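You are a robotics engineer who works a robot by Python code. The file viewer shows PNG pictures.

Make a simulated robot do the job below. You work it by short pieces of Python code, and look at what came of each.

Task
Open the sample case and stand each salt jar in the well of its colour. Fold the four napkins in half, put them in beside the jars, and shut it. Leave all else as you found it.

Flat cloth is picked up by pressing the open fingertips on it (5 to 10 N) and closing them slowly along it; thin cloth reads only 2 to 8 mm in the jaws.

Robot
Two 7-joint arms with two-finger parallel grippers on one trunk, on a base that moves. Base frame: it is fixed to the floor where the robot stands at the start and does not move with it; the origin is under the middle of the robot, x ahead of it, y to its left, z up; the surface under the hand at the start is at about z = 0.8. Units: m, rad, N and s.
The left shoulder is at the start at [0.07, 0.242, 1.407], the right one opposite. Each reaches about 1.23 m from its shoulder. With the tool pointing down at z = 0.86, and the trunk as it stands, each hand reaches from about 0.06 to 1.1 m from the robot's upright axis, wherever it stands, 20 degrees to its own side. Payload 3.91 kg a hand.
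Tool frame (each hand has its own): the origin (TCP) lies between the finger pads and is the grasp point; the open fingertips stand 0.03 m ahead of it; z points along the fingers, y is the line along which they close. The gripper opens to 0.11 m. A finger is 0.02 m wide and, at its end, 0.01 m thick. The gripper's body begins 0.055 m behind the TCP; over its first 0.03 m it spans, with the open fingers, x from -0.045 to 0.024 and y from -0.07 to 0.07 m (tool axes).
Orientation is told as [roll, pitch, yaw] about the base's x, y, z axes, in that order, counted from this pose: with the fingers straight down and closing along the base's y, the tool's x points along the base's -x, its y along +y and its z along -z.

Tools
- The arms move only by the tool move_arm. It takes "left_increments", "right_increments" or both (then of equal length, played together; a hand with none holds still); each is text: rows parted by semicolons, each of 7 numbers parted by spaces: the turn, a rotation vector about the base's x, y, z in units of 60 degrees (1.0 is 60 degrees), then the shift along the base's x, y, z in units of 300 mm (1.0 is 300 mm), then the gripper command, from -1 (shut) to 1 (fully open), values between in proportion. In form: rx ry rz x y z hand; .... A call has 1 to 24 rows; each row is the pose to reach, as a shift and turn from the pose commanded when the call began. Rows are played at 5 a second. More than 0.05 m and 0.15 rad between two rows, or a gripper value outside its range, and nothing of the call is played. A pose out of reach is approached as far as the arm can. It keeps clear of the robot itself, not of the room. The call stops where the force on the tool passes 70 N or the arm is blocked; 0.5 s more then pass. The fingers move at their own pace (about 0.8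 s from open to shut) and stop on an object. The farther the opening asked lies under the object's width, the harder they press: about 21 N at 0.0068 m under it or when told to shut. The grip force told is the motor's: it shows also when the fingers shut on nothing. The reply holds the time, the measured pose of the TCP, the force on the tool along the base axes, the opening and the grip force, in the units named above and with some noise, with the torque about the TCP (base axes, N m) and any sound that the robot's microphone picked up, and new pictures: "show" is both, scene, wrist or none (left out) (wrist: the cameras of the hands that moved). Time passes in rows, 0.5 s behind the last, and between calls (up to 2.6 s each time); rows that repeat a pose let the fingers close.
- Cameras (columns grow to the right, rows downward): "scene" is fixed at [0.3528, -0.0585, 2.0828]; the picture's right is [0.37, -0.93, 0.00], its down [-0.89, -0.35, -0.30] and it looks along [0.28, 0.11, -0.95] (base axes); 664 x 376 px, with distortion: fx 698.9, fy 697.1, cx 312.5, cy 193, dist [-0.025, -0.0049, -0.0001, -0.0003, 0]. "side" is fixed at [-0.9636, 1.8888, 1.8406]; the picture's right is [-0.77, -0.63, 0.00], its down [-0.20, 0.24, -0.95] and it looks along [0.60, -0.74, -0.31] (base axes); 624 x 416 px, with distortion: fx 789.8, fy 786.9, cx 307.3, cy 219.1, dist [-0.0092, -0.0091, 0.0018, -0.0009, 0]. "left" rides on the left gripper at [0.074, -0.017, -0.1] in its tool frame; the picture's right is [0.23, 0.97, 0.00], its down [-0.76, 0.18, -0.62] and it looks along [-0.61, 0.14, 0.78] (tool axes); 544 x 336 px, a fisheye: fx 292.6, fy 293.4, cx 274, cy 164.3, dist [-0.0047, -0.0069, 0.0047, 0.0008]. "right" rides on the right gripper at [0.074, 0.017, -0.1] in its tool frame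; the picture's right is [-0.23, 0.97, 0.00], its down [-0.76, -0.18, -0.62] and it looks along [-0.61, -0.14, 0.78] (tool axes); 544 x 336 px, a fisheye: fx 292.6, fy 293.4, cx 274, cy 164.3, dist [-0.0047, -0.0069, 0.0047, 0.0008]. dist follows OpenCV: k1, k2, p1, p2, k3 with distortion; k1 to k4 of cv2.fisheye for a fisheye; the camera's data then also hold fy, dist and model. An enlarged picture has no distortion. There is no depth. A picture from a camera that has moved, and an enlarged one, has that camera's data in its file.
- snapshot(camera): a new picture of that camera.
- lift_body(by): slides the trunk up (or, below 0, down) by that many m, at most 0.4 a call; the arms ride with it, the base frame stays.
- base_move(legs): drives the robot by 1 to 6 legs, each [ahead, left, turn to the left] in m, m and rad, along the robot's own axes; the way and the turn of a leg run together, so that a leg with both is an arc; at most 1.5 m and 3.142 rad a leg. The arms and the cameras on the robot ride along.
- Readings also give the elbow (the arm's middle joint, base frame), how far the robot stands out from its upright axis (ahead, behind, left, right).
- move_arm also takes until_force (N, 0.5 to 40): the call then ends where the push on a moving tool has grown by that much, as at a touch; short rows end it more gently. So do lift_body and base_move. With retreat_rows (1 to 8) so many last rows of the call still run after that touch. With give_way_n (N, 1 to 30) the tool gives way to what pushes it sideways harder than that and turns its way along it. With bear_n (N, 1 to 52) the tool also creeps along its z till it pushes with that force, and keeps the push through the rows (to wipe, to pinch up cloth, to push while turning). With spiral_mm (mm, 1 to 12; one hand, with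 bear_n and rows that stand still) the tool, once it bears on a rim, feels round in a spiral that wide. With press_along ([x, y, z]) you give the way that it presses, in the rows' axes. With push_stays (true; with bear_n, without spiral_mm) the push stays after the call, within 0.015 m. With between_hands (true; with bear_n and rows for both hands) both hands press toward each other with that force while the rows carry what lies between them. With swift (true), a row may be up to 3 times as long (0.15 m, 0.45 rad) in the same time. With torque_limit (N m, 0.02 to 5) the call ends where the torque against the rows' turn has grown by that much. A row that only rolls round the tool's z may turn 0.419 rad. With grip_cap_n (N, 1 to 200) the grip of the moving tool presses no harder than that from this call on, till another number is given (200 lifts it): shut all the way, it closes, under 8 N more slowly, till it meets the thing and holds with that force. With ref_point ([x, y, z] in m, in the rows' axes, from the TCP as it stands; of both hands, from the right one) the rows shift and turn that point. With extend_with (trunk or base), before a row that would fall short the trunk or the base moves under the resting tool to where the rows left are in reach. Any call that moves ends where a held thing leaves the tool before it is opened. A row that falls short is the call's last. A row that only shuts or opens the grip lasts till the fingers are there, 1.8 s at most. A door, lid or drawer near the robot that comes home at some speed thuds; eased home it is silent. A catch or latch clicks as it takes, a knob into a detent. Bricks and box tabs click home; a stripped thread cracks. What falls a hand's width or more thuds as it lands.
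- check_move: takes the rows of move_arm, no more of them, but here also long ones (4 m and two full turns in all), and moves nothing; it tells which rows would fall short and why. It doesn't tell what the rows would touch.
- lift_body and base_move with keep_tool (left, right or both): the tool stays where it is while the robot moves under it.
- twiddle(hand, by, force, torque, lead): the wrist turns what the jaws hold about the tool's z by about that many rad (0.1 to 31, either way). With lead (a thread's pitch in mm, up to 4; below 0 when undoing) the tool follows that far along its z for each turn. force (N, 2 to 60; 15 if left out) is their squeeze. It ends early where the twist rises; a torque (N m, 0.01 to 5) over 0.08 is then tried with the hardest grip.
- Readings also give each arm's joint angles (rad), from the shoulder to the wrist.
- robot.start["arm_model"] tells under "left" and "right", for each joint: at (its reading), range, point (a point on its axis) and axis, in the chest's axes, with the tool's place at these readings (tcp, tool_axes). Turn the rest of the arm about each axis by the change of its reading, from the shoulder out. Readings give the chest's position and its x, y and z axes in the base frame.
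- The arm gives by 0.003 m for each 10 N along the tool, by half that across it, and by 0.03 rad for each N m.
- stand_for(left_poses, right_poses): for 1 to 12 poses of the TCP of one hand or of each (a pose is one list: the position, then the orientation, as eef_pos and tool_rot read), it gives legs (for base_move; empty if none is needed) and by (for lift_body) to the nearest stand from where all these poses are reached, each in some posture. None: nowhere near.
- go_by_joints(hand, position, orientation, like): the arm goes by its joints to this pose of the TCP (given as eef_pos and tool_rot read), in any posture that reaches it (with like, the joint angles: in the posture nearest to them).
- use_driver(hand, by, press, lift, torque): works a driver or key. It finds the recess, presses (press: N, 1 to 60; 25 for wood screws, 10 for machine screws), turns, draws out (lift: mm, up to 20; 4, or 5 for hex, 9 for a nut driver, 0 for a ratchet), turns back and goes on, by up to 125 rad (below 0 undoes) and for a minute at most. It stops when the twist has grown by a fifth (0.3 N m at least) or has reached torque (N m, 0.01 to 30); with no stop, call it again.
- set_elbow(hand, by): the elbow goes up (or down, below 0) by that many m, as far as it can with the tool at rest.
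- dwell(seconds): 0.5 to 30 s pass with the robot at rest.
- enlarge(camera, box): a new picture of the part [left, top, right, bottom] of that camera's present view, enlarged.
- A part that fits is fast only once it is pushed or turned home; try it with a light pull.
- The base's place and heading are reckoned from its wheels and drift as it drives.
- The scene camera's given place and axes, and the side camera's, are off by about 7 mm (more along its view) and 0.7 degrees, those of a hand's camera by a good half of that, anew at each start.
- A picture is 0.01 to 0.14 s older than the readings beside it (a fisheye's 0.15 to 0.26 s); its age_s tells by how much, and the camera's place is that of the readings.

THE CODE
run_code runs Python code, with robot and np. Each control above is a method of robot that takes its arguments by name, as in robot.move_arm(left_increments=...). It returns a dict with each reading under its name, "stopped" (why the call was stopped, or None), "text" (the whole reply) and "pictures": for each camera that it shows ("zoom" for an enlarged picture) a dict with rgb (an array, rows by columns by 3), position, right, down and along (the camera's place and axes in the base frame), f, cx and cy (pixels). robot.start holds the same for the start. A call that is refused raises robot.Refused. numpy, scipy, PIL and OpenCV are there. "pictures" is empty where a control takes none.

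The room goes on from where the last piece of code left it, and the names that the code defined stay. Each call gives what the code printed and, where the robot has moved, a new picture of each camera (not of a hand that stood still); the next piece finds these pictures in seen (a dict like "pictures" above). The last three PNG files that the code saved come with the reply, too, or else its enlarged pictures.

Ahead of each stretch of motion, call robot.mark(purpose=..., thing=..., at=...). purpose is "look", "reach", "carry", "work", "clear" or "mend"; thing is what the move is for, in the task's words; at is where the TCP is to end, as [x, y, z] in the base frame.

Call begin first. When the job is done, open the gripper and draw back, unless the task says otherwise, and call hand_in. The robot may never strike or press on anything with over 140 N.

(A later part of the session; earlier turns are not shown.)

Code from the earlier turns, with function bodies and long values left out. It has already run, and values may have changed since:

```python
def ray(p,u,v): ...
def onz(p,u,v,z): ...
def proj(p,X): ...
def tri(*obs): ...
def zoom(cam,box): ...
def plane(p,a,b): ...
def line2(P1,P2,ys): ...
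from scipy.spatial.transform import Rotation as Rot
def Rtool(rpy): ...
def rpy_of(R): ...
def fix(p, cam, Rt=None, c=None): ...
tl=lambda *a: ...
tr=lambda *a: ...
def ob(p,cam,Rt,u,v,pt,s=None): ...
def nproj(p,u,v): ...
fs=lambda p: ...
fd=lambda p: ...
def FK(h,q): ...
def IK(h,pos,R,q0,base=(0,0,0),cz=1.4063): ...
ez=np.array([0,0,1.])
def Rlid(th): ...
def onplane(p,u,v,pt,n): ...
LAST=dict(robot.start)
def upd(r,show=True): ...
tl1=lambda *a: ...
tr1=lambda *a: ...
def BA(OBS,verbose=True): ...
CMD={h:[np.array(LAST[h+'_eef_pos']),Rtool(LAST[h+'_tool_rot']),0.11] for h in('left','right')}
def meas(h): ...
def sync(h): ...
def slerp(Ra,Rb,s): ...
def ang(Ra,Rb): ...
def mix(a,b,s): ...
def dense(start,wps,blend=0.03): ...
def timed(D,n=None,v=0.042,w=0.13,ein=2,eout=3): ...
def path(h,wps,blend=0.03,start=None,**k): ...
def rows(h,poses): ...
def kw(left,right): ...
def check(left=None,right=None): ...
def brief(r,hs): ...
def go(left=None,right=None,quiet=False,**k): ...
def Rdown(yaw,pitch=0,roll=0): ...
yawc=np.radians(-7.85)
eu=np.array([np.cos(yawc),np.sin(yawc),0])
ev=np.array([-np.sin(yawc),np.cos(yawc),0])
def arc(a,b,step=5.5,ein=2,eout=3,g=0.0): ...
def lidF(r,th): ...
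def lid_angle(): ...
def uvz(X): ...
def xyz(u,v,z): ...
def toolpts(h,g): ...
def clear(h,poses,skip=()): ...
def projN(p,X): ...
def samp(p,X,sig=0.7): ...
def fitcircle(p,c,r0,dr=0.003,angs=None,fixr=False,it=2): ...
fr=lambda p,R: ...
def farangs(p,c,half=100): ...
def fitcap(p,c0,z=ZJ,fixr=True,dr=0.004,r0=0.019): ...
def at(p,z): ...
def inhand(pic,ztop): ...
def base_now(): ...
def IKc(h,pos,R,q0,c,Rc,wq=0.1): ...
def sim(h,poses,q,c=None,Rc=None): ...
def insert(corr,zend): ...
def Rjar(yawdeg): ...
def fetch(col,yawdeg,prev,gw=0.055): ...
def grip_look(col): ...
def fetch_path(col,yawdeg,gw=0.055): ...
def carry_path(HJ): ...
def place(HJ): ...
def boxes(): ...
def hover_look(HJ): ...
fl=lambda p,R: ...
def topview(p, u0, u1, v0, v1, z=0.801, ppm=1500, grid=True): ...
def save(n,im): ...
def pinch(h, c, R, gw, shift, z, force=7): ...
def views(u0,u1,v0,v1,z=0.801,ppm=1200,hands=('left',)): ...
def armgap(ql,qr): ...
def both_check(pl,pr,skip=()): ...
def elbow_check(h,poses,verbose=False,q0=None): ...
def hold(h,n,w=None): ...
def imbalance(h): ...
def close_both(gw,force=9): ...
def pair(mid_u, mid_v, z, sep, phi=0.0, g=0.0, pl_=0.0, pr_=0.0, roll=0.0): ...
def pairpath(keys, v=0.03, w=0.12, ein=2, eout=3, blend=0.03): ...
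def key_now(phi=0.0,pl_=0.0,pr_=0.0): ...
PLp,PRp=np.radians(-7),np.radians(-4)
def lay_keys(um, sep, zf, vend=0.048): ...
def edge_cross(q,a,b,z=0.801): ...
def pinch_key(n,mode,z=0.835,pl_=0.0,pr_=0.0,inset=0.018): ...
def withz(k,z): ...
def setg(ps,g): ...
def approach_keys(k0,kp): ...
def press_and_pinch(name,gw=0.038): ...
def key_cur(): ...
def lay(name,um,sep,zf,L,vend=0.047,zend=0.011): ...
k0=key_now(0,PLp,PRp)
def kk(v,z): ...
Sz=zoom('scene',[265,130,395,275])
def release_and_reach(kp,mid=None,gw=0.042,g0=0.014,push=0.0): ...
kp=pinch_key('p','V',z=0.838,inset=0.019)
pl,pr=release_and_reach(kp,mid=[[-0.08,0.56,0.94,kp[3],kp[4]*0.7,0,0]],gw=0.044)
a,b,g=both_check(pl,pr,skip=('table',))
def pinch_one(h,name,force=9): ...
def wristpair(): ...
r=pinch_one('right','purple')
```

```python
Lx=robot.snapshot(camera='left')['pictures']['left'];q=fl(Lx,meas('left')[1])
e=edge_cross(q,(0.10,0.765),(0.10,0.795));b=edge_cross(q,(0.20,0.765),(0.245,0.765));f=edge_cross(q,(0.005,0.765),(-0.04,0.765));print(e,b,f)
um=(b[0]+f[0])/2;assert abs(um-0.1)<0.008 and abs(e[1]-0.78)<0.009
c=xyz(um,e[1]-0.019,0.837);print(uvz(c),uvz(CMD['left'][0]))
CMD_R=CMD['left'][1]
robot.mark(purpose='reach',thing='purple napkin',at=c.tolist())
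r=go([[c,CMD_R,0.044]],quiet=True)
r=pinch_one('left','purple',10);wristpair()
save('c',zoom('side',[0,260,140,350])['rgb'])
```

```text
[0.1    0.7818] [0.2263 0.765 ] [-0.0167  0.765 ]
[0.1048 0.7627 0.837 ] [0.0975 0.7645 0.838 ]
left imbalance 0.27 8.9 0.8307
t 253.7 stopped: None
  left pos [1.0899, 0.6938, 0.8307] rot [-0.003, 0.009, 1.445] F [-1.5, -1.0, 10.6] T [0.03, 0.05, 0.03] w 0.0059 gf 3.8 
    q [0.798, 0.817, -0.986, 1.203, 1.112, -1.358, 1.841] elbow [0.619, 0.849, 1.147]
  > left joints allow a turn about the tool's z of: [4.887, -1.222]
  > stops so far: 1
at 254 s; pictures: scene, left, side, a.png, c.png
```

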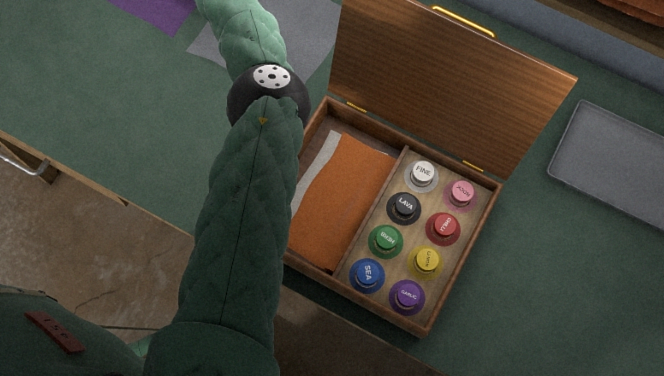

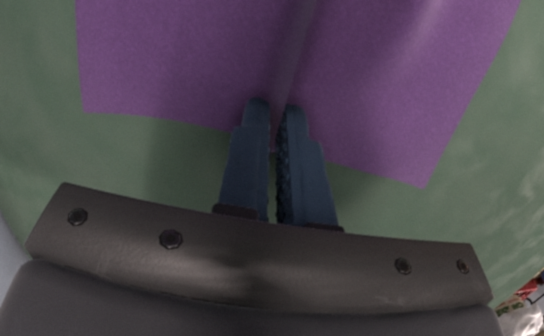

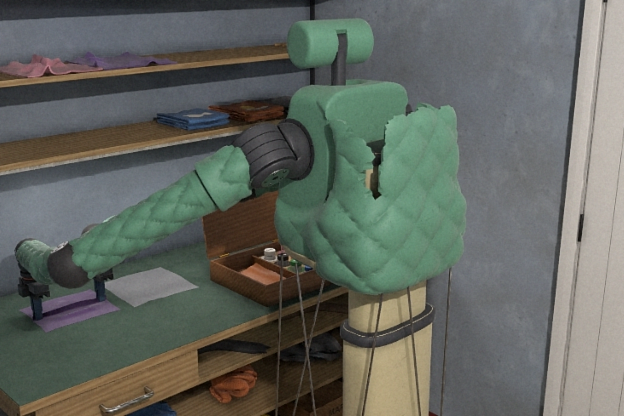

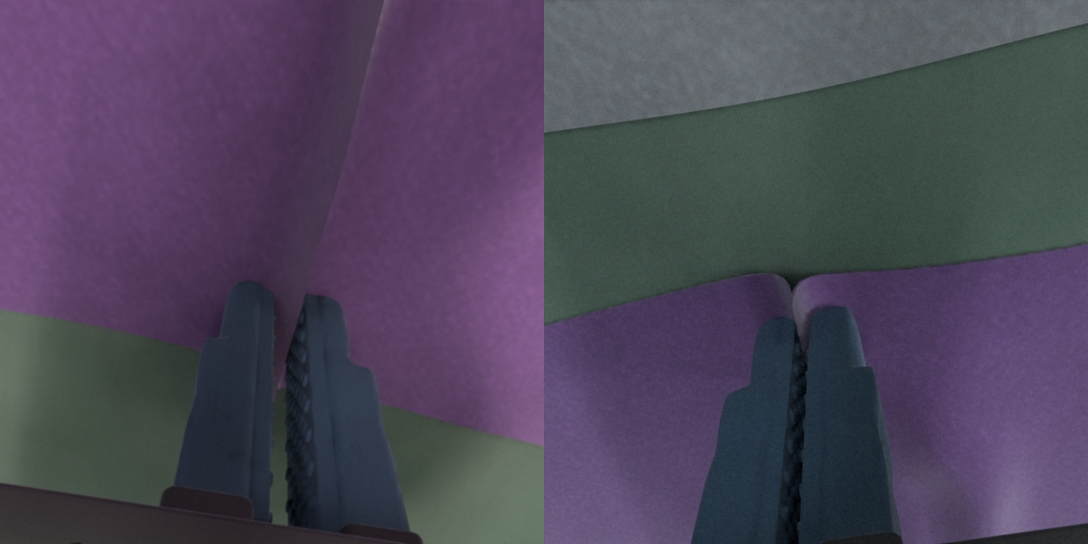

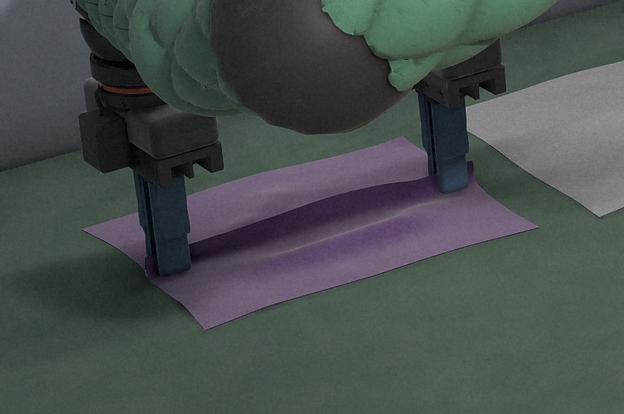

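```python
def clamp_up():
    ps=[[[CMD[h][0]+ez*d,CMD[h][1],0.0] for d in (0.004,0.006,0.009)] for h in('left','right')]
    r=go(*ps,grip_cap_n=200,quiet=True);sync('left');sync('right')
    st=[(LAST[h+'_grip_width'],LAST[h+'_grip_force']) for h in('left','right')];print(st)
    return all(0.0012<w<0.004 and f>10 for w,f in st)
robot.mark(purpose='work',thing='purple napkin',at=at(CMD['left'][0],0.96).tolist())
assert clamp_up()
k0=key_cur();sep=k0[3]-0.001;print(np.round(k0,3))
K1=[-0.163,0.29,1.03,sep,0,PLp,PRp]
ks=[k0,[k0[0]-0.005,k0[1],0.965,sep,k0[4],0,0],[-0.07,0.60,1.005,sep,k0[4]*0.85,PLp*.1,PRp*.1],[-0.15,0.45,1.025,sep,k0[4]*0.42,PLp*.6,PRp*.6],K1]
pl,pr=pairpath(ks,v=0.037,w=0.13,blend=0.04);print(len(pl))
a,b,g=both_check(pl,pr,skip=('table',));check(pl[:24],pr[:24])
assert g>0.03 and len(pl)<=24 and b['forearm_lid']>0.04 and min(a['shelf'],b['shelf'])>0.03
robot.mark(purpose='carry',thing='purple napkin',at=pl[-1][0].tolist())
r=go(pl,pr);sync('left');sync('right')
Sx=zoom('side',[130,190,290,330]);save('c',Sx['rgb'])
save('b',zoom('right',[215,10,315,130])['rgb'])
```

```text
[(0.002, 20.5), (0.002, 20.9)]
[0.102 0.658 0.836 0.212 1.544 0.    0.   ]
23
left {}
right {}
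left {'err': 0.0, 'elb_vmin': 0.75, 'elb_zmin': 1.147, 'j4': 1.2, 'j4max': 2.0, 'j6min': -1.69, 'j7': 1.91, 'forearm_lid': 0.121, 'case': 0.305, 'table': 0.183, 'shelf': 0.054}
right {'err': 0.0, 'elb_vmin': -0.202, 'elb_zmin': 1.147, 'j4': 0.65, 'j4max': 2.26, 'j6min': -1.76, 'j7': 1.73, 'forearm_lid': 0.075, 'case': 0.184, 'table': 0.183, 'shelf': 0.05}
arm gap 0.055 end 0.055
23 23 every row is in reach
t 260.6 stopped: None
  left pos [0.8633, 0.2461, 1.0301] rot [-0.003, -0.124, -0.134] F [-1.3, 0.2, -0.4] T [-0.03, 0.01, 0.01] w 0.002 gf 20.6 
    q [0.986, 0.581, -1.241, 1.981, 0.993, -1.696, 1.243] elbow [0.71, 0.732, 1.157]
  right pos [0.6545, 0.273, 1.0312] rot [-0.002, -0.072, -0.138] F [0.9, -0.1, -0.1] T [-0.01, -0.04, 0.03] w 0.002 gf 20.9 
    q [1.035, 0.45, -1.492, 2.274, 1.016, -1.77, 1.766] elbow [0.633, -0.219, 1.153]
  > left joints allow a turn about the tool's z of: [4.363, -2.094]
  > right joints allow a turn about the tool's z of: [1.396, -5.061]
  > stops so far: 1
at 261 s; pictures: scene, right, left, side, c.png, b.png
```

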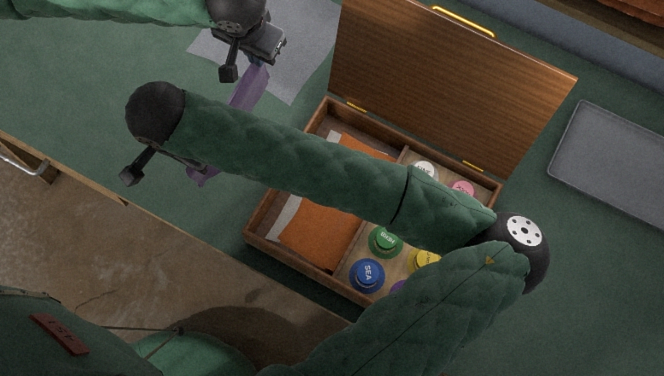

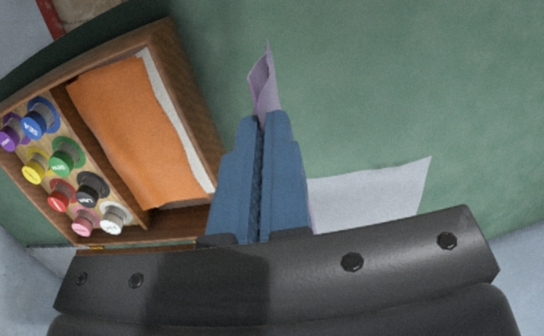

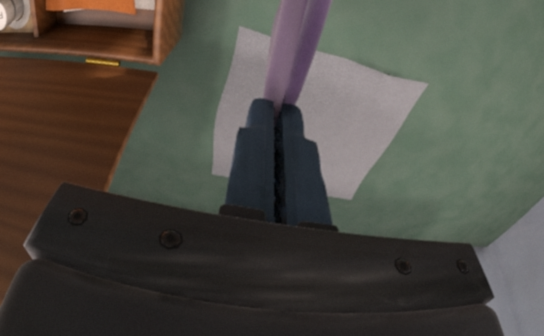

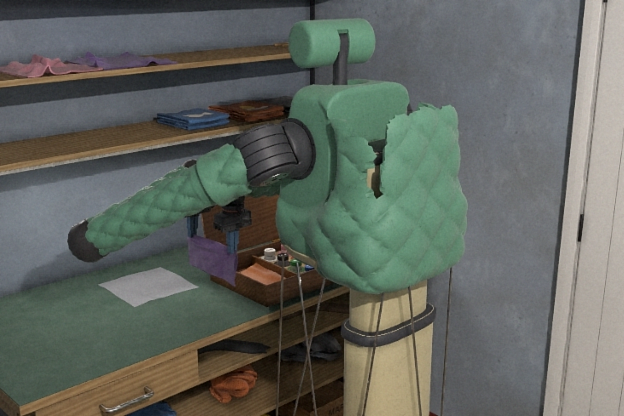

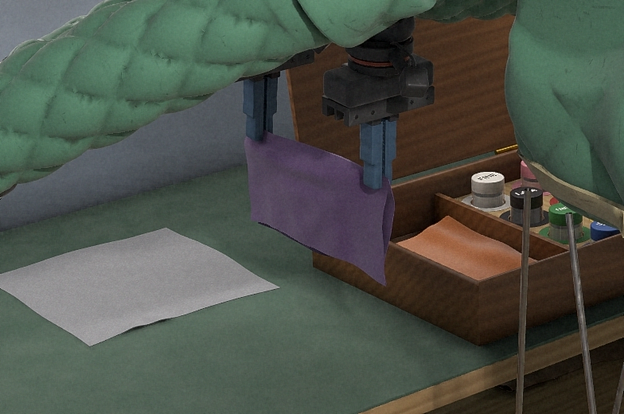

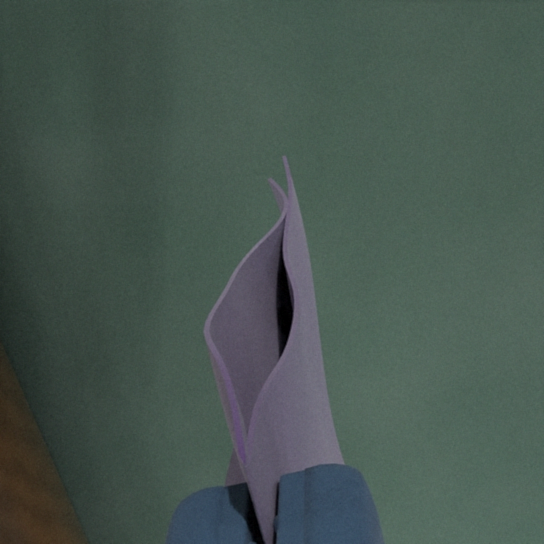

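```python
fc=uvz(onplane(fd(Sx),386,287,xyz(0,.29,0),ev));bc=uvz(onplane(fd(Sx),252,221,xyz(0,.29,0),ev));print(fc,bc)
def lay(name,um,sep,zf,L,vend=0.039,zend=0.016):
    o=zf+0.03
    LK=[[um,v,o+z,sep,0,PLp,PRp] for v,z in((0.166,L+0.007),(0.146,L-0.012),(0.098,L-0.05),(0.061,0.036),(vend+0.003,zend+0.007),(vend,zend))]
    k0=key_now(0,PLp,PRp);zt=max(1.03,0.874+0.03+L+0.012)
    pl,pr=pairpath([k0,[um,0.167,zt,sep,0,PLp,PRp],LK[0]],v=0.028,blend=0.02,eout=2)
    pl2,pr2=pairpath(LK,v=0.016,ein=1,eout=3,blend=0.012)
    a,b,g=both_check(pl+pl2,pr+pr2,skip=('table',));assert g>0.03 and b['elb_vmin']>-0.49 and len(pl+pl2)<=24
    robot.mark(purpose='carry',thing=name+' napkin',at=pl2[-1][0].tolist())
    r=go(pl+pl2,pr+pr2);sync('left');sync('right')
    save('c',zoom('side',[232,245,292,287])['rgb']);Sz=zoom('scene',[265,130,395,275])
    save('tv',np.hstack([topview(fl(robot.snapshot(camera='left')['pictures']['left'],meas('left')[1]),-.31,0,-.0,.19,z=zf+.003,ppm=2000),topview(fs(Sz),-.31,0,-.0,.19,z=zf+.003,ppm=2000)]))
    return r
Lh=1.0-(fc[2]+bc[2])/2;print('L',Lh)
assert 0.1<Lh<0.12
r=lay('purple',-0.164,sep-0.005,0.817,Lh)
```

```text
[-0.2812  0.29    0.89  ] [-0.0359  0.29    0.8942]
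L 0.1079054892903073
left {'lid': (0.031, 20, [-0.045, -0.07, -0.055]), 'caseL': (0.041, 11, [0.01, 0.011, 0.03]), 'caseB': (0.036, 20, [-0.01, 0.011, 0.03])}
right {'caseL': (0.041, 11, [0.01, 0.011, 0.03]), 'caseF': (0.025, 20, [0.01, -0.017, 0.008])}
left {'err': 0.0, 'elb_vmin': 0.513, 'elb_zmin': 1.074, 'j4': 1.5, 'j4max': 1.94, 'j6min': -1.73, 'j7': 1.31, 'forearm_lid': 0.059, 'case': 0.119, 'table': 0.184, 'shelf': 0.111}
right {'err': 0.0, 'elb_vmin': -0.429, 'elb_zmin': 1.154, 'j4': 2.24, 'j4max': 2.36, 'j6min': -1.75, 'j7': 1.74, 'forearm_lid': 0.184, 'case': 0.124, 'table': 0.198, 'shelf': 0.235}
arm gap 0.05 end 0.05
t 266.0 stopped: None
  left pos [0.826, -0.0009, 0.8626] rot [-0.002, -0.124, -0.134] F [-0.4, 0.1, -0.6] T [-0.03, -0.05, 0.02] w 0.002 gf 21.1 
    q [0.897, 0.136, -1.417, 1.534, 0.775, -1.546, 1.325] elbow [0.709, 0.5, 1.074]
  right pos [0.6229, 0.0266, 0.8627] rot [0.002, -0.072, -0.136] F [-0.3, -0.1, 0.2] T [0.01, -0.04, 0.03] w 0.002 gf 20.8 
    q [0.85, 0.967, -1.609, 2.257, 0.763, -1.353, 1.412] elbow [0.427, -0.419, 1.184]
  > left joints allow a turn about the tool's z of: [4.538, -2.094]
  > right joints allow a turn about the tool's z of: [2.967, -4.887]
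  > stops so far: 1
at 266 s; pictures: scene, right, left, side, c.png, tv.png
```

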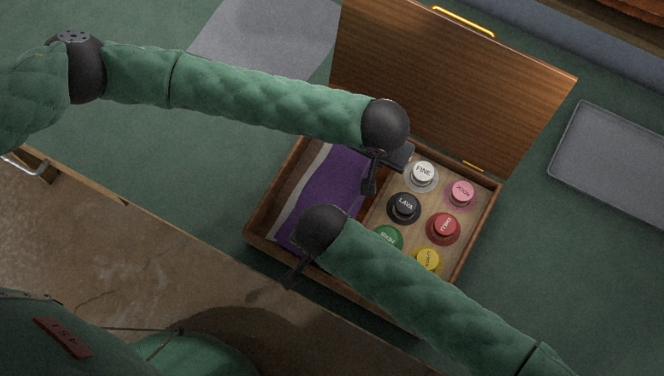

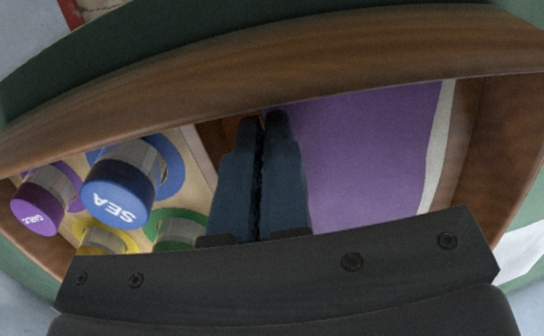

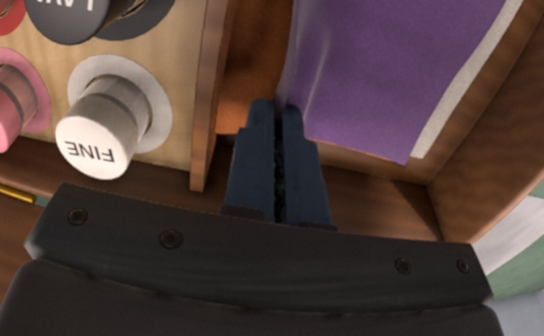

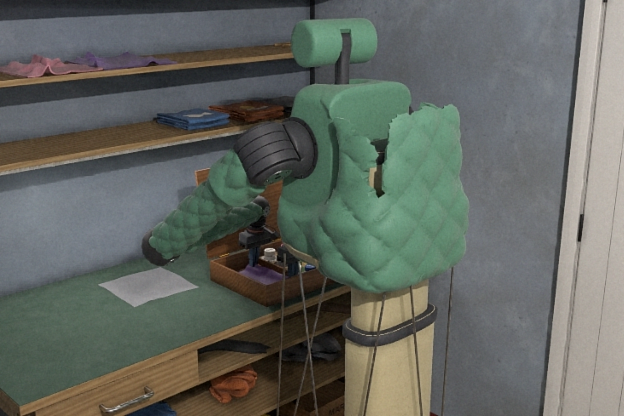

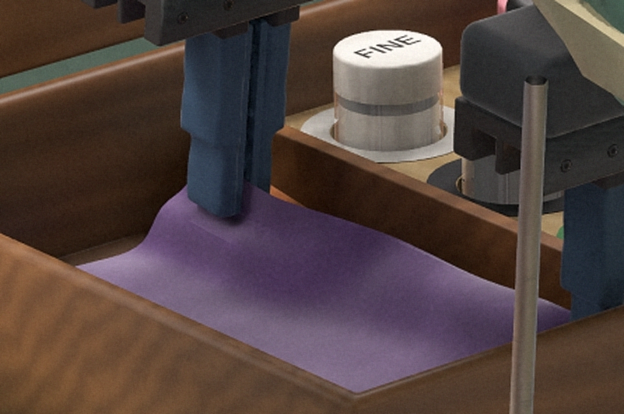

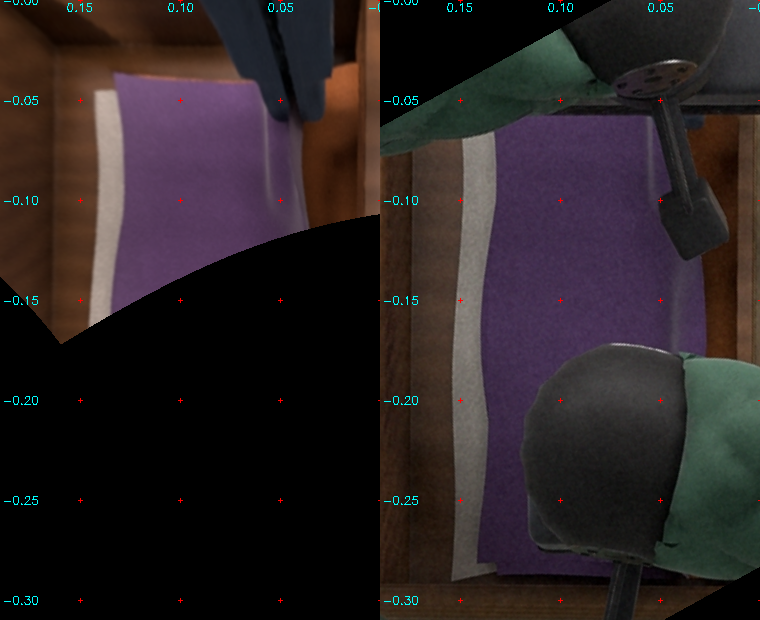

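```python
for prr in (-10,-14,-18):
    kp=pinch_key('g','U',z=0.839,pr_=np.radians(prr),inset=0.018)
    pl,pr=release_and_reach(kp,mid=[[-0.10,0.365,0.95,kp[3],kp[4],0,kp[6]*.8]],gw=0.044,g0=0.016);print(prr,len(pl),np.round(kp,3))
    a,b,g=both_check(pl,pr,skip=('table',))
check(pl[:24],pr[:24])
o=sim('left',pl,LAST['left_joint angles']);print(uvz(o[-1][2]),uvz(o[-1][3]))
o=sim('right',pr,LAST['right_joint angles']);print(uvz(o[-1][2]),uvz(o[-1][3]))
```

```text
-10 18 [ 0.104  0.372  0.839  0.214 -0.025  0.    -0.175]
left {'lid': (0.031, 0, [-0.045, -0.07, -0.055]), 'caseL': (0.042, 5, [0.01, 0.022, 0.03]), 'caseB': (0.036, 1, [-0.01, -0.008, 0.03])}
right {'caseL': (0.042, 5, [0.01, 0.022, 0.03]), 'caseF': (0.025, 0, [0.01, 0.025, 0.008])}
left {'err': 0.0, 'elb_vmin': 0.513, 'elb_zmin': 1.075, 'j4': 0.92, 'j4max': 1.86, 'j6min': -1.65, 'j7': 1.33, 'forearm_lid': 0.059, 'case': 0.119, 'table': 0.174, 'shelf': 0.078}
right {'err': 0.0, 'elb_vmin': -0.438, 'elb_zmin': 1.109, 'j4': 1.44, 'j4max': 2.34, 'j6min': -1.69, 'j7': 1.7, 'forearm_lid': 0.064, 'case': 0.119, 'table': 0.171, 'shelf': 0.159}
arm gap 0.006 end 0.006
-14 18 [ 0.104  0.372  0.839  0.214 -0.025  0.    -0.244]
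left {'lid': (0.031, 0, [-0.045, -0.07, -0.055]), 'caseL': (0.042, 5, [0.01, 0.022, 0.03]), 'caseB': (0.036, 1, [-0.01, -0.008, 0.03])}
right {'caseL': (0.042, 5, [0.01, 0.022, 0.03]), 'caseF': (0.025, 0, [0.01, 0.025, 0.008])}
left {'err': 0.0, 'elb_vmin': 0.513, 'elb_zmin': 1.075, 'j4': 0.92, 'j4max': 1.86, 'j6min': -1.65, 'j7': 1.33, 'forearm_lid': 0.059, 'case': 0.119, 'table': 0.174, 'shelf': 0.078}
right {'err': 0.0, 'elb_vmin': -0.438, 'elb_zmin': 1.108, 'j4': 1.47, 'j4max': 2.34, 'j6min': -1.7, 'j7': 1.71, 'forearm_lid': 0.072, 'case': 0.116, 'table': 0.168, 'shelf': 0.169}
arm gap 0.013 end 0.013
-18 18 [ 0.104  0.372  0.839  0.214 -0.025  0.    -0.314]
left {'lid': (0.031, 0, [-0.045, -0.07, -0.055]), 'caseL': (0.042, 5, [0.01, 0.022, 0.03]), 'caseB': (0.036, 1, [-0.01, -0.008, 0.03])}
right {'caseL': (0.042, 5, [0.01, 0.022, 0.03]), 'caseF': (0.025, 0, [0.01, 0.025, 0.008])}
left {'err': 0.0, 'elb_vmin': 0.513, 'elb_zmin': 1.075, 'j4': 0.92, 'j4max': 1.86, 'j6min': -1.65, 'j7': 1.33, 'forearm_lid': 0.059, 'case': 0.119, 'table': 0.174, 'shelf': 0.078}
right {'err': 0.0, 'elb_vmin': -0.438, 'elb_zmin': 1.107, 'j4': 1.49, 'j4max': 2.34, 'j6min': -1.7, 'j7': 1.72, 'forearm_lid': 0.079, 'case': 0.114, 'table': 0.165, 'shelf': 0.18}
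arm gap 0.021 end 0.021
18 18 every row is in reach
[-0.2148  0.6037  1.1487] [0.2112 0.3698 1.0289]
[-0.2116 -0.0914  1.1148] [-0.0613  0.3766  1.0197]
at 266 s; pictures: scene, side
```

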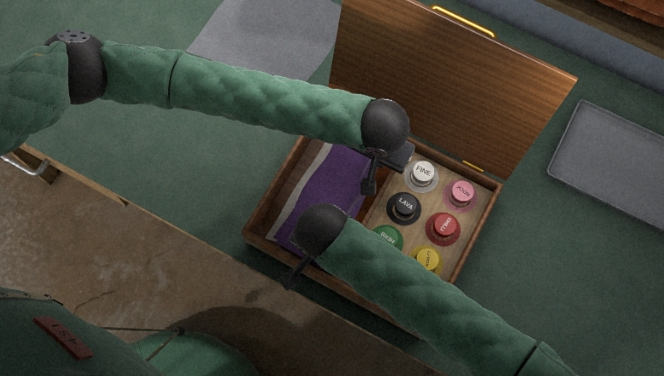

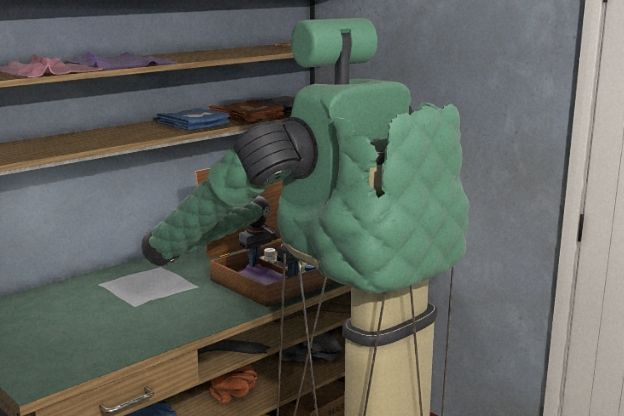

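```python
PRg=np.radians(-18)
kp=pinch_key('g','U',z=0.839,pr_=PRg,inset=0.018)
pl,pr=release_and_reach(kp,mid=[[-0.10,0.365,0.95,kp[3],kp[4],0,kp[6]*.8]],gw=0.044,g0=0.016)
tR=pr[-1][0].copy();RRg=pr[-1][1]
n=len(pr);w_=np.clip((np.arange(n)-(n-9))/5,0,1)
pr=[[p-0.045*eu*s,R,g] for (p,R,g),s in zip(pr,w_)]
for x in pr: x[0][2]=max(x[0][2],0.865) if x is pr[-1] or x is pr[-2] else x[0][2]
a,b,g=both_check(pl,pr,skip=('table',));assert g>0.03 and b['elb_vmin']>-0.49
robot.mark(purpose='reach',thing='grey napkin',at=pl[-1][0].tolist())
r=go(pl,pr);sync('left');sync('right')
qr,e,_,_=IKc('right',tR,RRg,np.array(LAST['right_joint angles']),*base_now())
print('gap now',armgap(LAST['left_joint angles'],LAST['right_joint angles']),'at the pinch',armgap(LAST['left_joint angles'],qr))
save('s',zoom('side',[70,190,330,340])['rgb'])
save('tv',np.hstack([topview(fix(robot.snapshot(camera=h)['pictures'][h],h,meas(h)[1]),-.06,.26,.22,.52,ppm=1500) for h in('left','right')]))
```

```text
left {'lid': (0.031, 0, [-0.045, -0.07, -0.055]), 'caseL': (0.042, 5, [0.01, 0.022, 0.03]), 'caseB': (0.036, 1, [-0.01, -0.008, 0.03])}
right {'caseL': (0.042, 5, [0.01, 0.022, 0.03]), 'caseF': (0.025, 0, [0.01, 0.025, 0.008])}
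left {'err': 0.0, 'elb_vmin': 0.513, 'elb_zmin': 1.075, 'j4': 0.92, 'j4max': 1.86, 'j6min': -1.65, 'j7': 1.33, 'forearm_lid': 0.059, 'case': 0.119, 'table': 0.174, 'shelf': 0.078}
right {'err': 0.0, 'elb_vmin': -0.438, 'elb_zmin': 1.107, 'j4': 1.63, 'j4max': 2.34, 'j6min': -1.7, 'j7': 1.72, 'forearm_lid': 0.11, 'case': 0.123, 'table': 0.191, 'shelf': 0.212}
arm gap 0.032 end 0.032
t 271.3 stopped: None
  left pos [1.1406, 0.2886, 0.839] rot [0.002, 0.0, -0.164] F [0.1, 0.2, -0.5] T [-0.06, 0.01, -0.01] w 0.0442 gf 0.1 
    q [1.033, 0.325, -1.271, 0.991, 1.075, -1.379, 0.59] elbow [0.751, 0.598, 1.149]
  right pos [0.8853, 0.33, 0.8658] rot [-0.003, -0.312, -0.161] F [-0.3, -0.1, 0.0] T [0.0, -0.05, 0.04] w 0.0442 gf 0.0 
    q [1.0, 0.272, -1.569, 1.669, 0.682, -1.452, 1.503] elbow [0.656, -0.129, 1.12]
  > left joints allow a turn about the tool's z of: [3.491, -2.618]
  > right joints allow a turn about the tool's z of: [2.269, -5.061]
  > stops so far: 1
gap now 0.04111570650862382 at the pinch 0.02677007868552988
at 271 s; pictures: scene, right, left, side, s.png, tv.png
```

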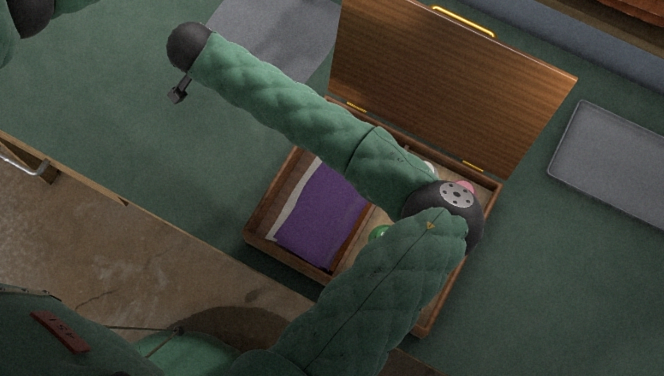

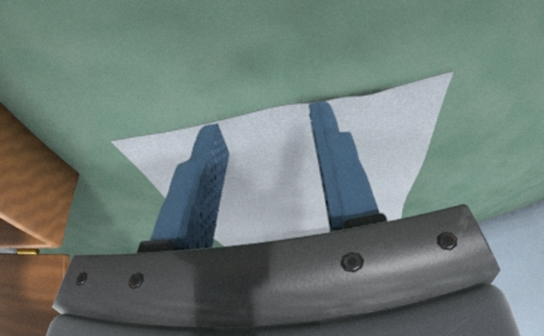

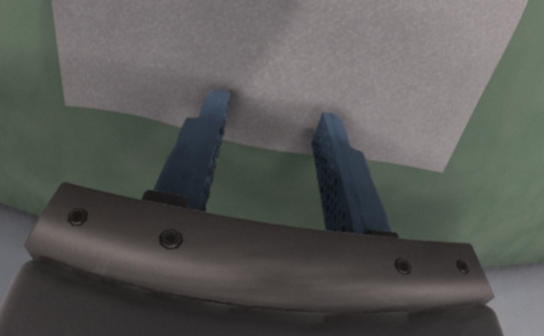

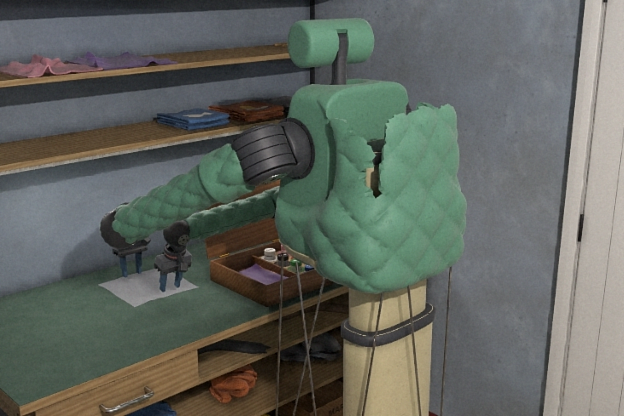

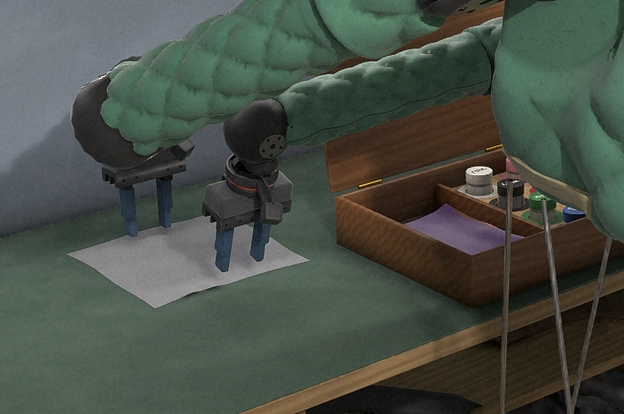

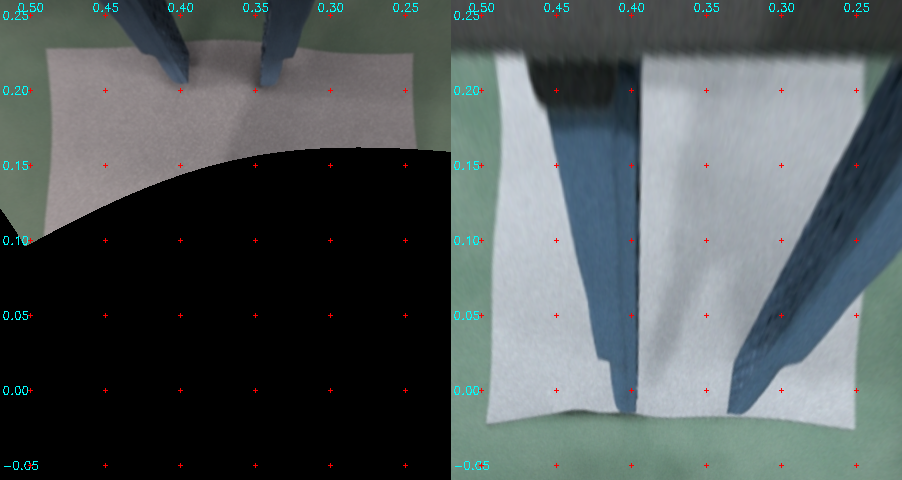

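```python
PRg=np.radians(-13);RRg=Rdown(yawc+kp[4],pitch=PRg);tR=xyz(-0.001,0.374,0.838)
pr=path('right',[(at(tR,0.852),RRg,0.044),(tR,RRg,0.044)],v=0.022,blend=0.015,ein=1,eout=2)
qr=sim('right',pr,LAST['right_joint angles'])[-1][0];g=armgap(LAST['left_joint angles'],qr);print('gap',g);assert g>0.012
robot.mark(purpose='reach',thing='grey napkin',at=tR.tolist())
r=go(right=pr,quiet=True);assert not r['stopped'];sync('right')
r=pinch_one('right','grey');wristpair()
save('c',zoom('side',[85,235,215,320])['rgb'])
```

```text
gap 0.018495352135501512
right imbalance -0.18 9.2 0.8325
t 282.6 stopped: None
  right pos [0.9334, 0.3223, 0.8324] rot [0.0, -0.229, -0.162] F [-1.5, -0.4, 9.7] T [0.05, 0.02, 0.05] w 0.0046 gf 2.8 
    q [0.99, 0.236, -1.534, 1.492, 0.777, -1.377, 1.372] elbow [0.659, -0.11, 1.115]
  > right joints allow a turn about the tool's z of: [2.269, -4.712]
  > stops so far: 1
at 283 s; pictures: scene, right, side, a.png, c.png
```

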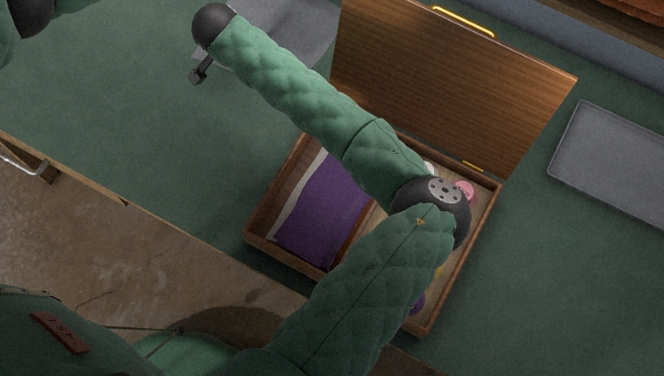

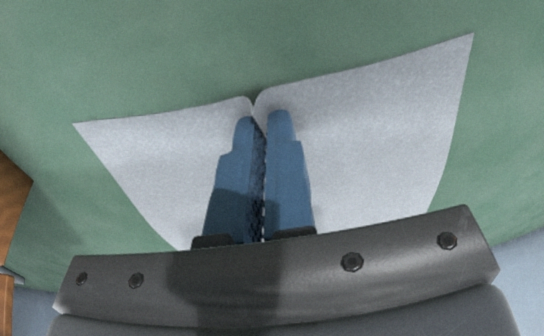

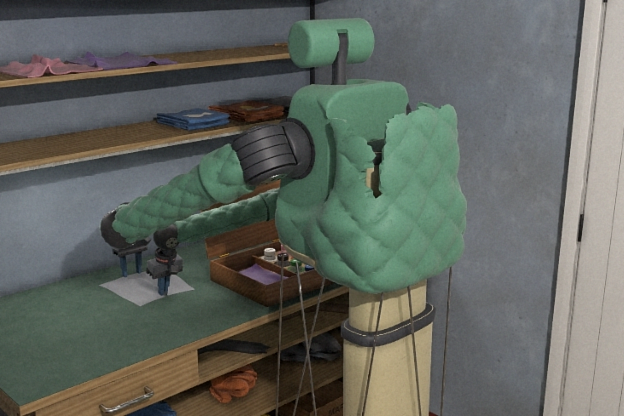

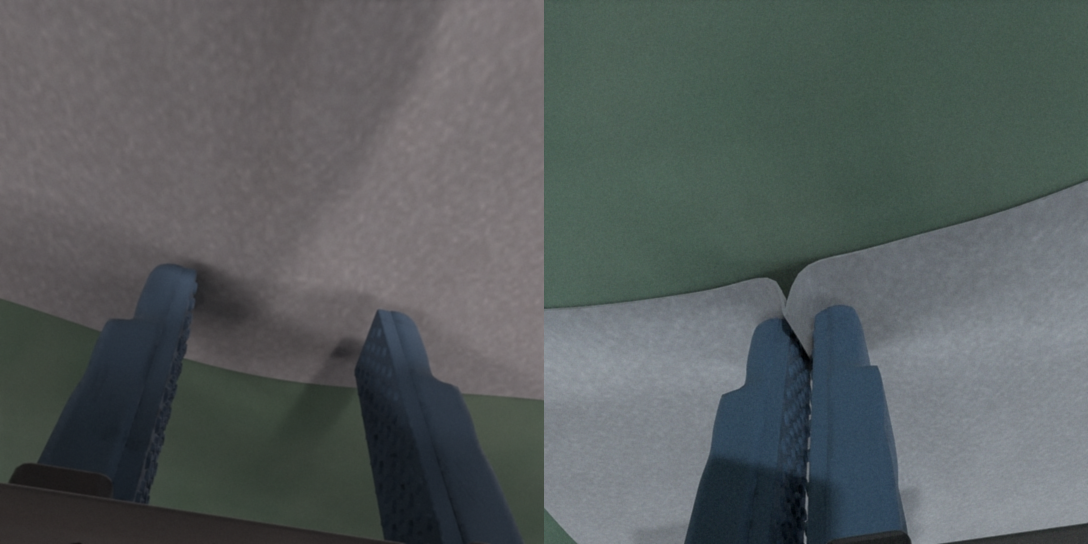

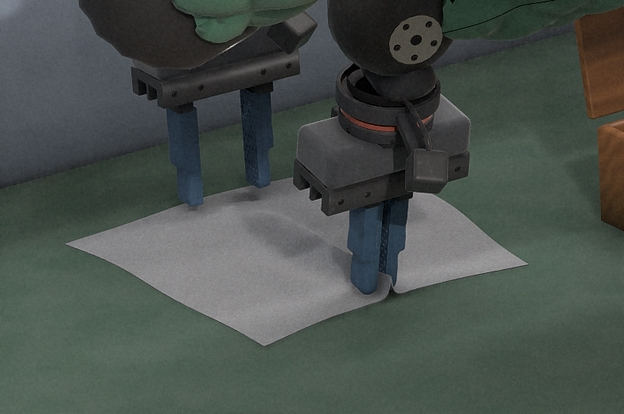

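```python
r=pinch_one('left','grey',10);wristpair()
save('c',zoom('side',[85,235,215,320])['rgb'])
```

```text
left imbalance -0.37 10.7 0.8304
t 285.5 stopped: stopped in row 2 (left hand): the held thing left the tool; the commanded pose is now the measured one
  left pos [1.1408, 0.287, 0.8307] rot [0.005, 0.002, -0.166] F [-1.2, 0.0, 1.0] T [-0.12, -0.07, -0.02] w 0.0347 gf 0.3 
    q [1.028, 0.314, -1.269, 0.972, 1.07, -1.374, 0.581] elbow [0.75, 0.592, 1.145]
  > left joints allow a turn about the tool's z of: [3.491, -2.618]
  > stops so far: 1
  > stopped in row 2 (left hand): the held thing left the tool; the commanded pose is now the measured one
at 285 s; pictures: scene, left, side, a.png, c.png
```

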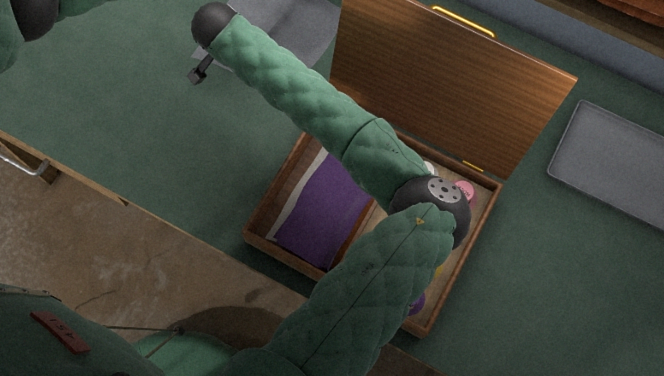

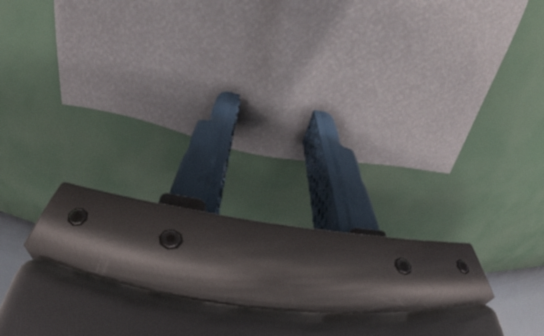

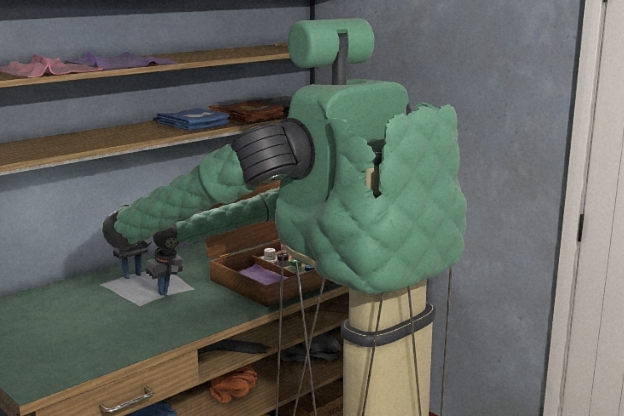

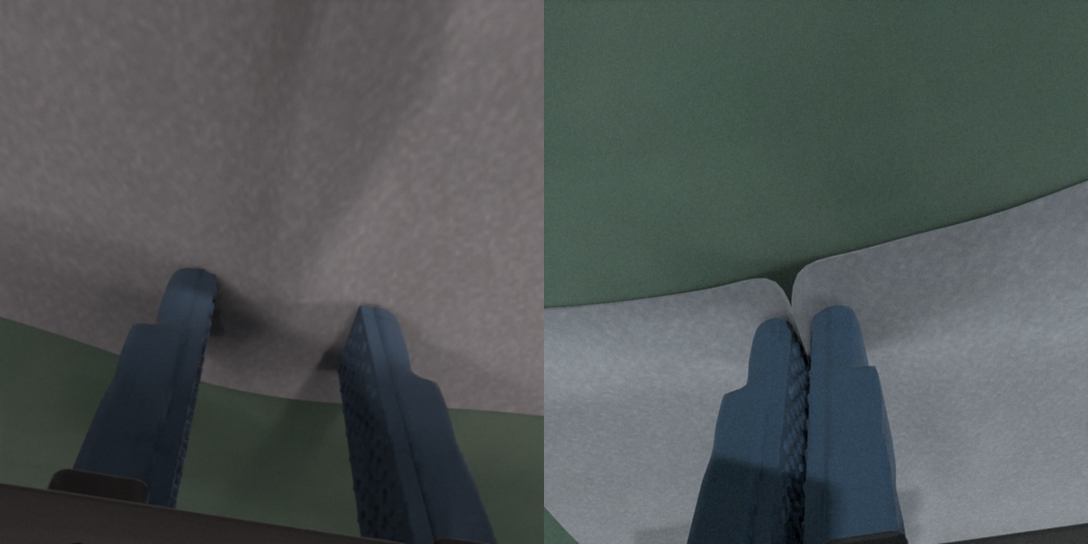

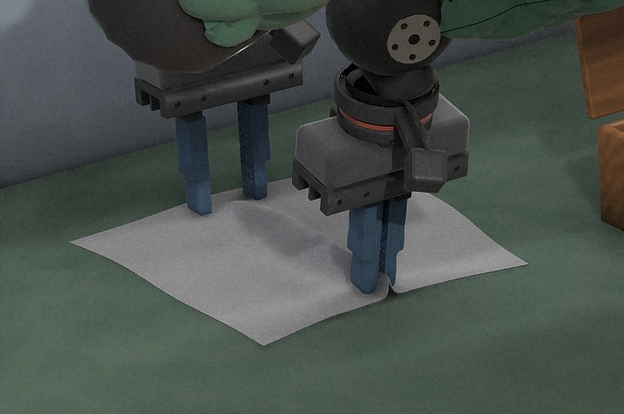

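```python
CMD['left'][2]=0.0347
r=pinch_one('left','grey',9);wristpair()
save('c',zoom('side',[85,235,215,320])['rgb'])
```

```text
left imbalance -0.75 7.8 0.8304
left imbalance -0.07 8.6
t 292.6 stopped: None
  left pos [1.1413, 0.2875, 0.8304] rot [-0.002, -0.005, -0.162] F [-0.8, 1.5, 8.3] T [0.04, -0.02, 0.0] w 0.002 gf 20.6 
    q [1.023, 0.314, -1.26, 0.97, 1.063, -1.365, 0.579] elbow [0.749, 0.593, 1.143]
  > left joints allow a turn about the tool's z of: [3.491, -2.618]
  > stops so far: 1
at 293 s; pictures: scene, left, side, a.png, c.png
```

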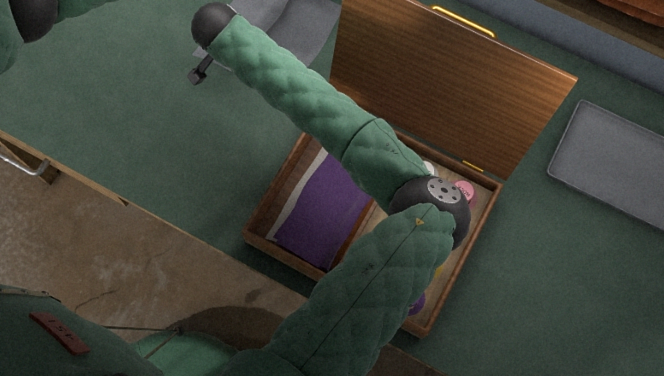

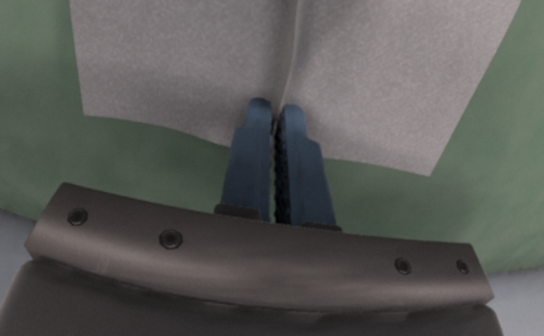

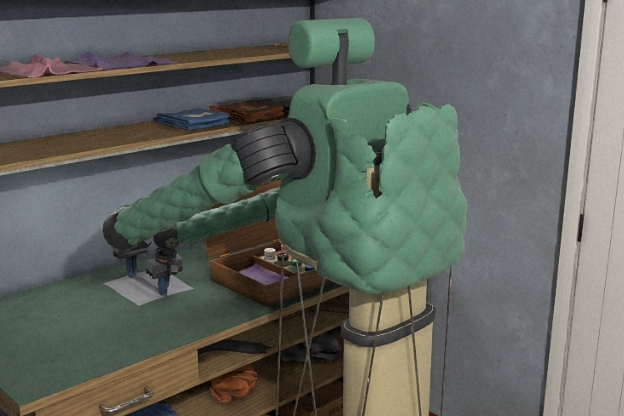

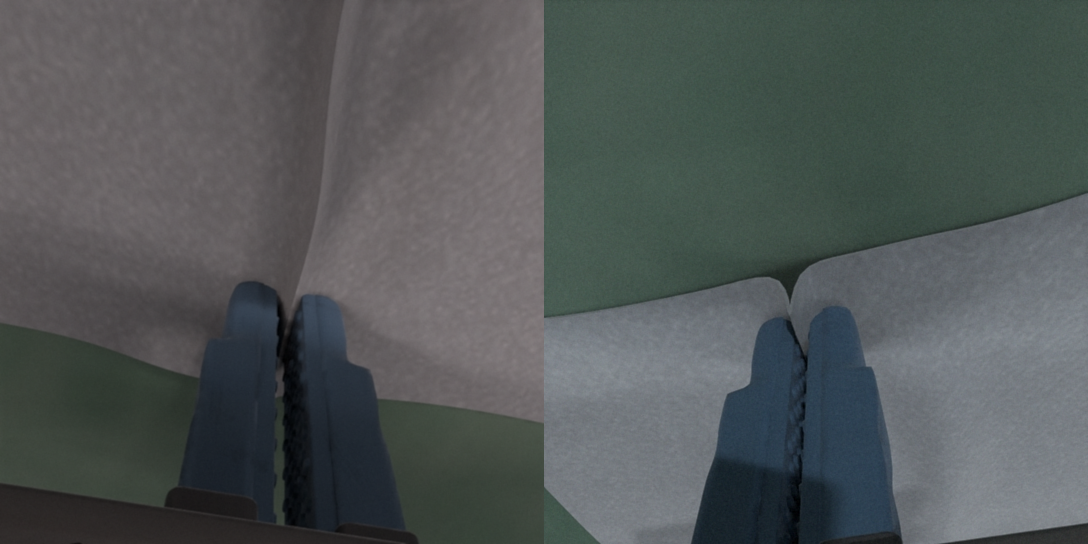

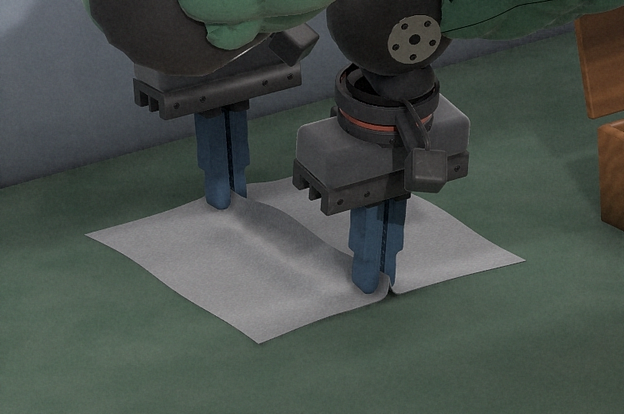

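```python
robot.mark(purpose='work',thing='grey napkin',at=at(CMD['left'][0],0.96).tolist())
assert clamp_up()
k0=key_cur();k0[6]=PRg;sep=k0[3]-0.006;print(np.round(k0,3))
PLp,PRp=np.radians(-5),np.radians(-11)
K1=[-0.163,0.29,1.03,sep,0,PLp,PRp]
ks=[k0,[k0[0]-0.01,k0[1],0.962,sep+.003,k0[4],0,PRg],[-0.11,0.35,0.995,sep,0,PLp*.7,PRg],K1]
pl,pr=pairpath(ks,v=0.032,w=0.13,blend=0.04);print(len(pl))
a,b,g=both_check(pl,pr,skip=('table',));check(pl[:24],pr[:24])
assert g>0.012 and len(pl)<=24 and b['forearm_lid']>0.03 and min(a['shelf'],b['shelf'])>0.03
robot.mark(purpose='carry',thing='grey napkin',at=pl[-1][0].tolist())
r=go(pl,pr);sync('left');sync('right')
Sx=zoom('side',[130,190,290,330]);save('c',Sx['rgb'])
save('b',zoom('right',[215,10,315,130])['rgb'])
```

```text
[(0.002, 21.1), (0.002, 21.5)]
[ 0.106  0.372  0.838  0.21  -0.03   0.    -0.227]
16
left {'shelf': (0.048, 8, [0.0, 0.0, -0.19])}
right {}
left {'err': 0.0, 'elb_vmin': 0.614, 'elb_zmin': 1.147, 'j4': 0.96, 'j4max': 1.95, 'j6min': -1.71, 'j7': 1.22, 'forearm_lid': 0.116, 'case': 0.261, 'table': 0.183, 'shelf': 0.048}
right {'err': 0.0, 'elb_vmin': -0.199, 'elb_zmin': 1.118, 'j4': 1.49, 'j4max': 2.28, 'j6min': -1.8, 'j7': 1.75, 'forearm_lid': 0.067, 'case': 0.124, 'table': 0.178, 'shelf': 0.136}
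arm gap 0.011 end 0.063
16 16 every row is in reach
Traceback (most recent call last):
  File "code94", line 10, in <module>
    assert g>0.012 and len(pl)<=24 and b['forearm_lid']>0.03 and min(a['shelf'],b['shelf'])>0.03
           ^^^^^^^^^^^^^^^^^^^^^^^^^^^^^^^^^^^^^^^^^^^^^^^^^^^^^^^^^^^^^^^^^^^^^^^^^^^^^^^^^^^^^
AssertionError
at 294 s; pictures: scene, right, left, side
```

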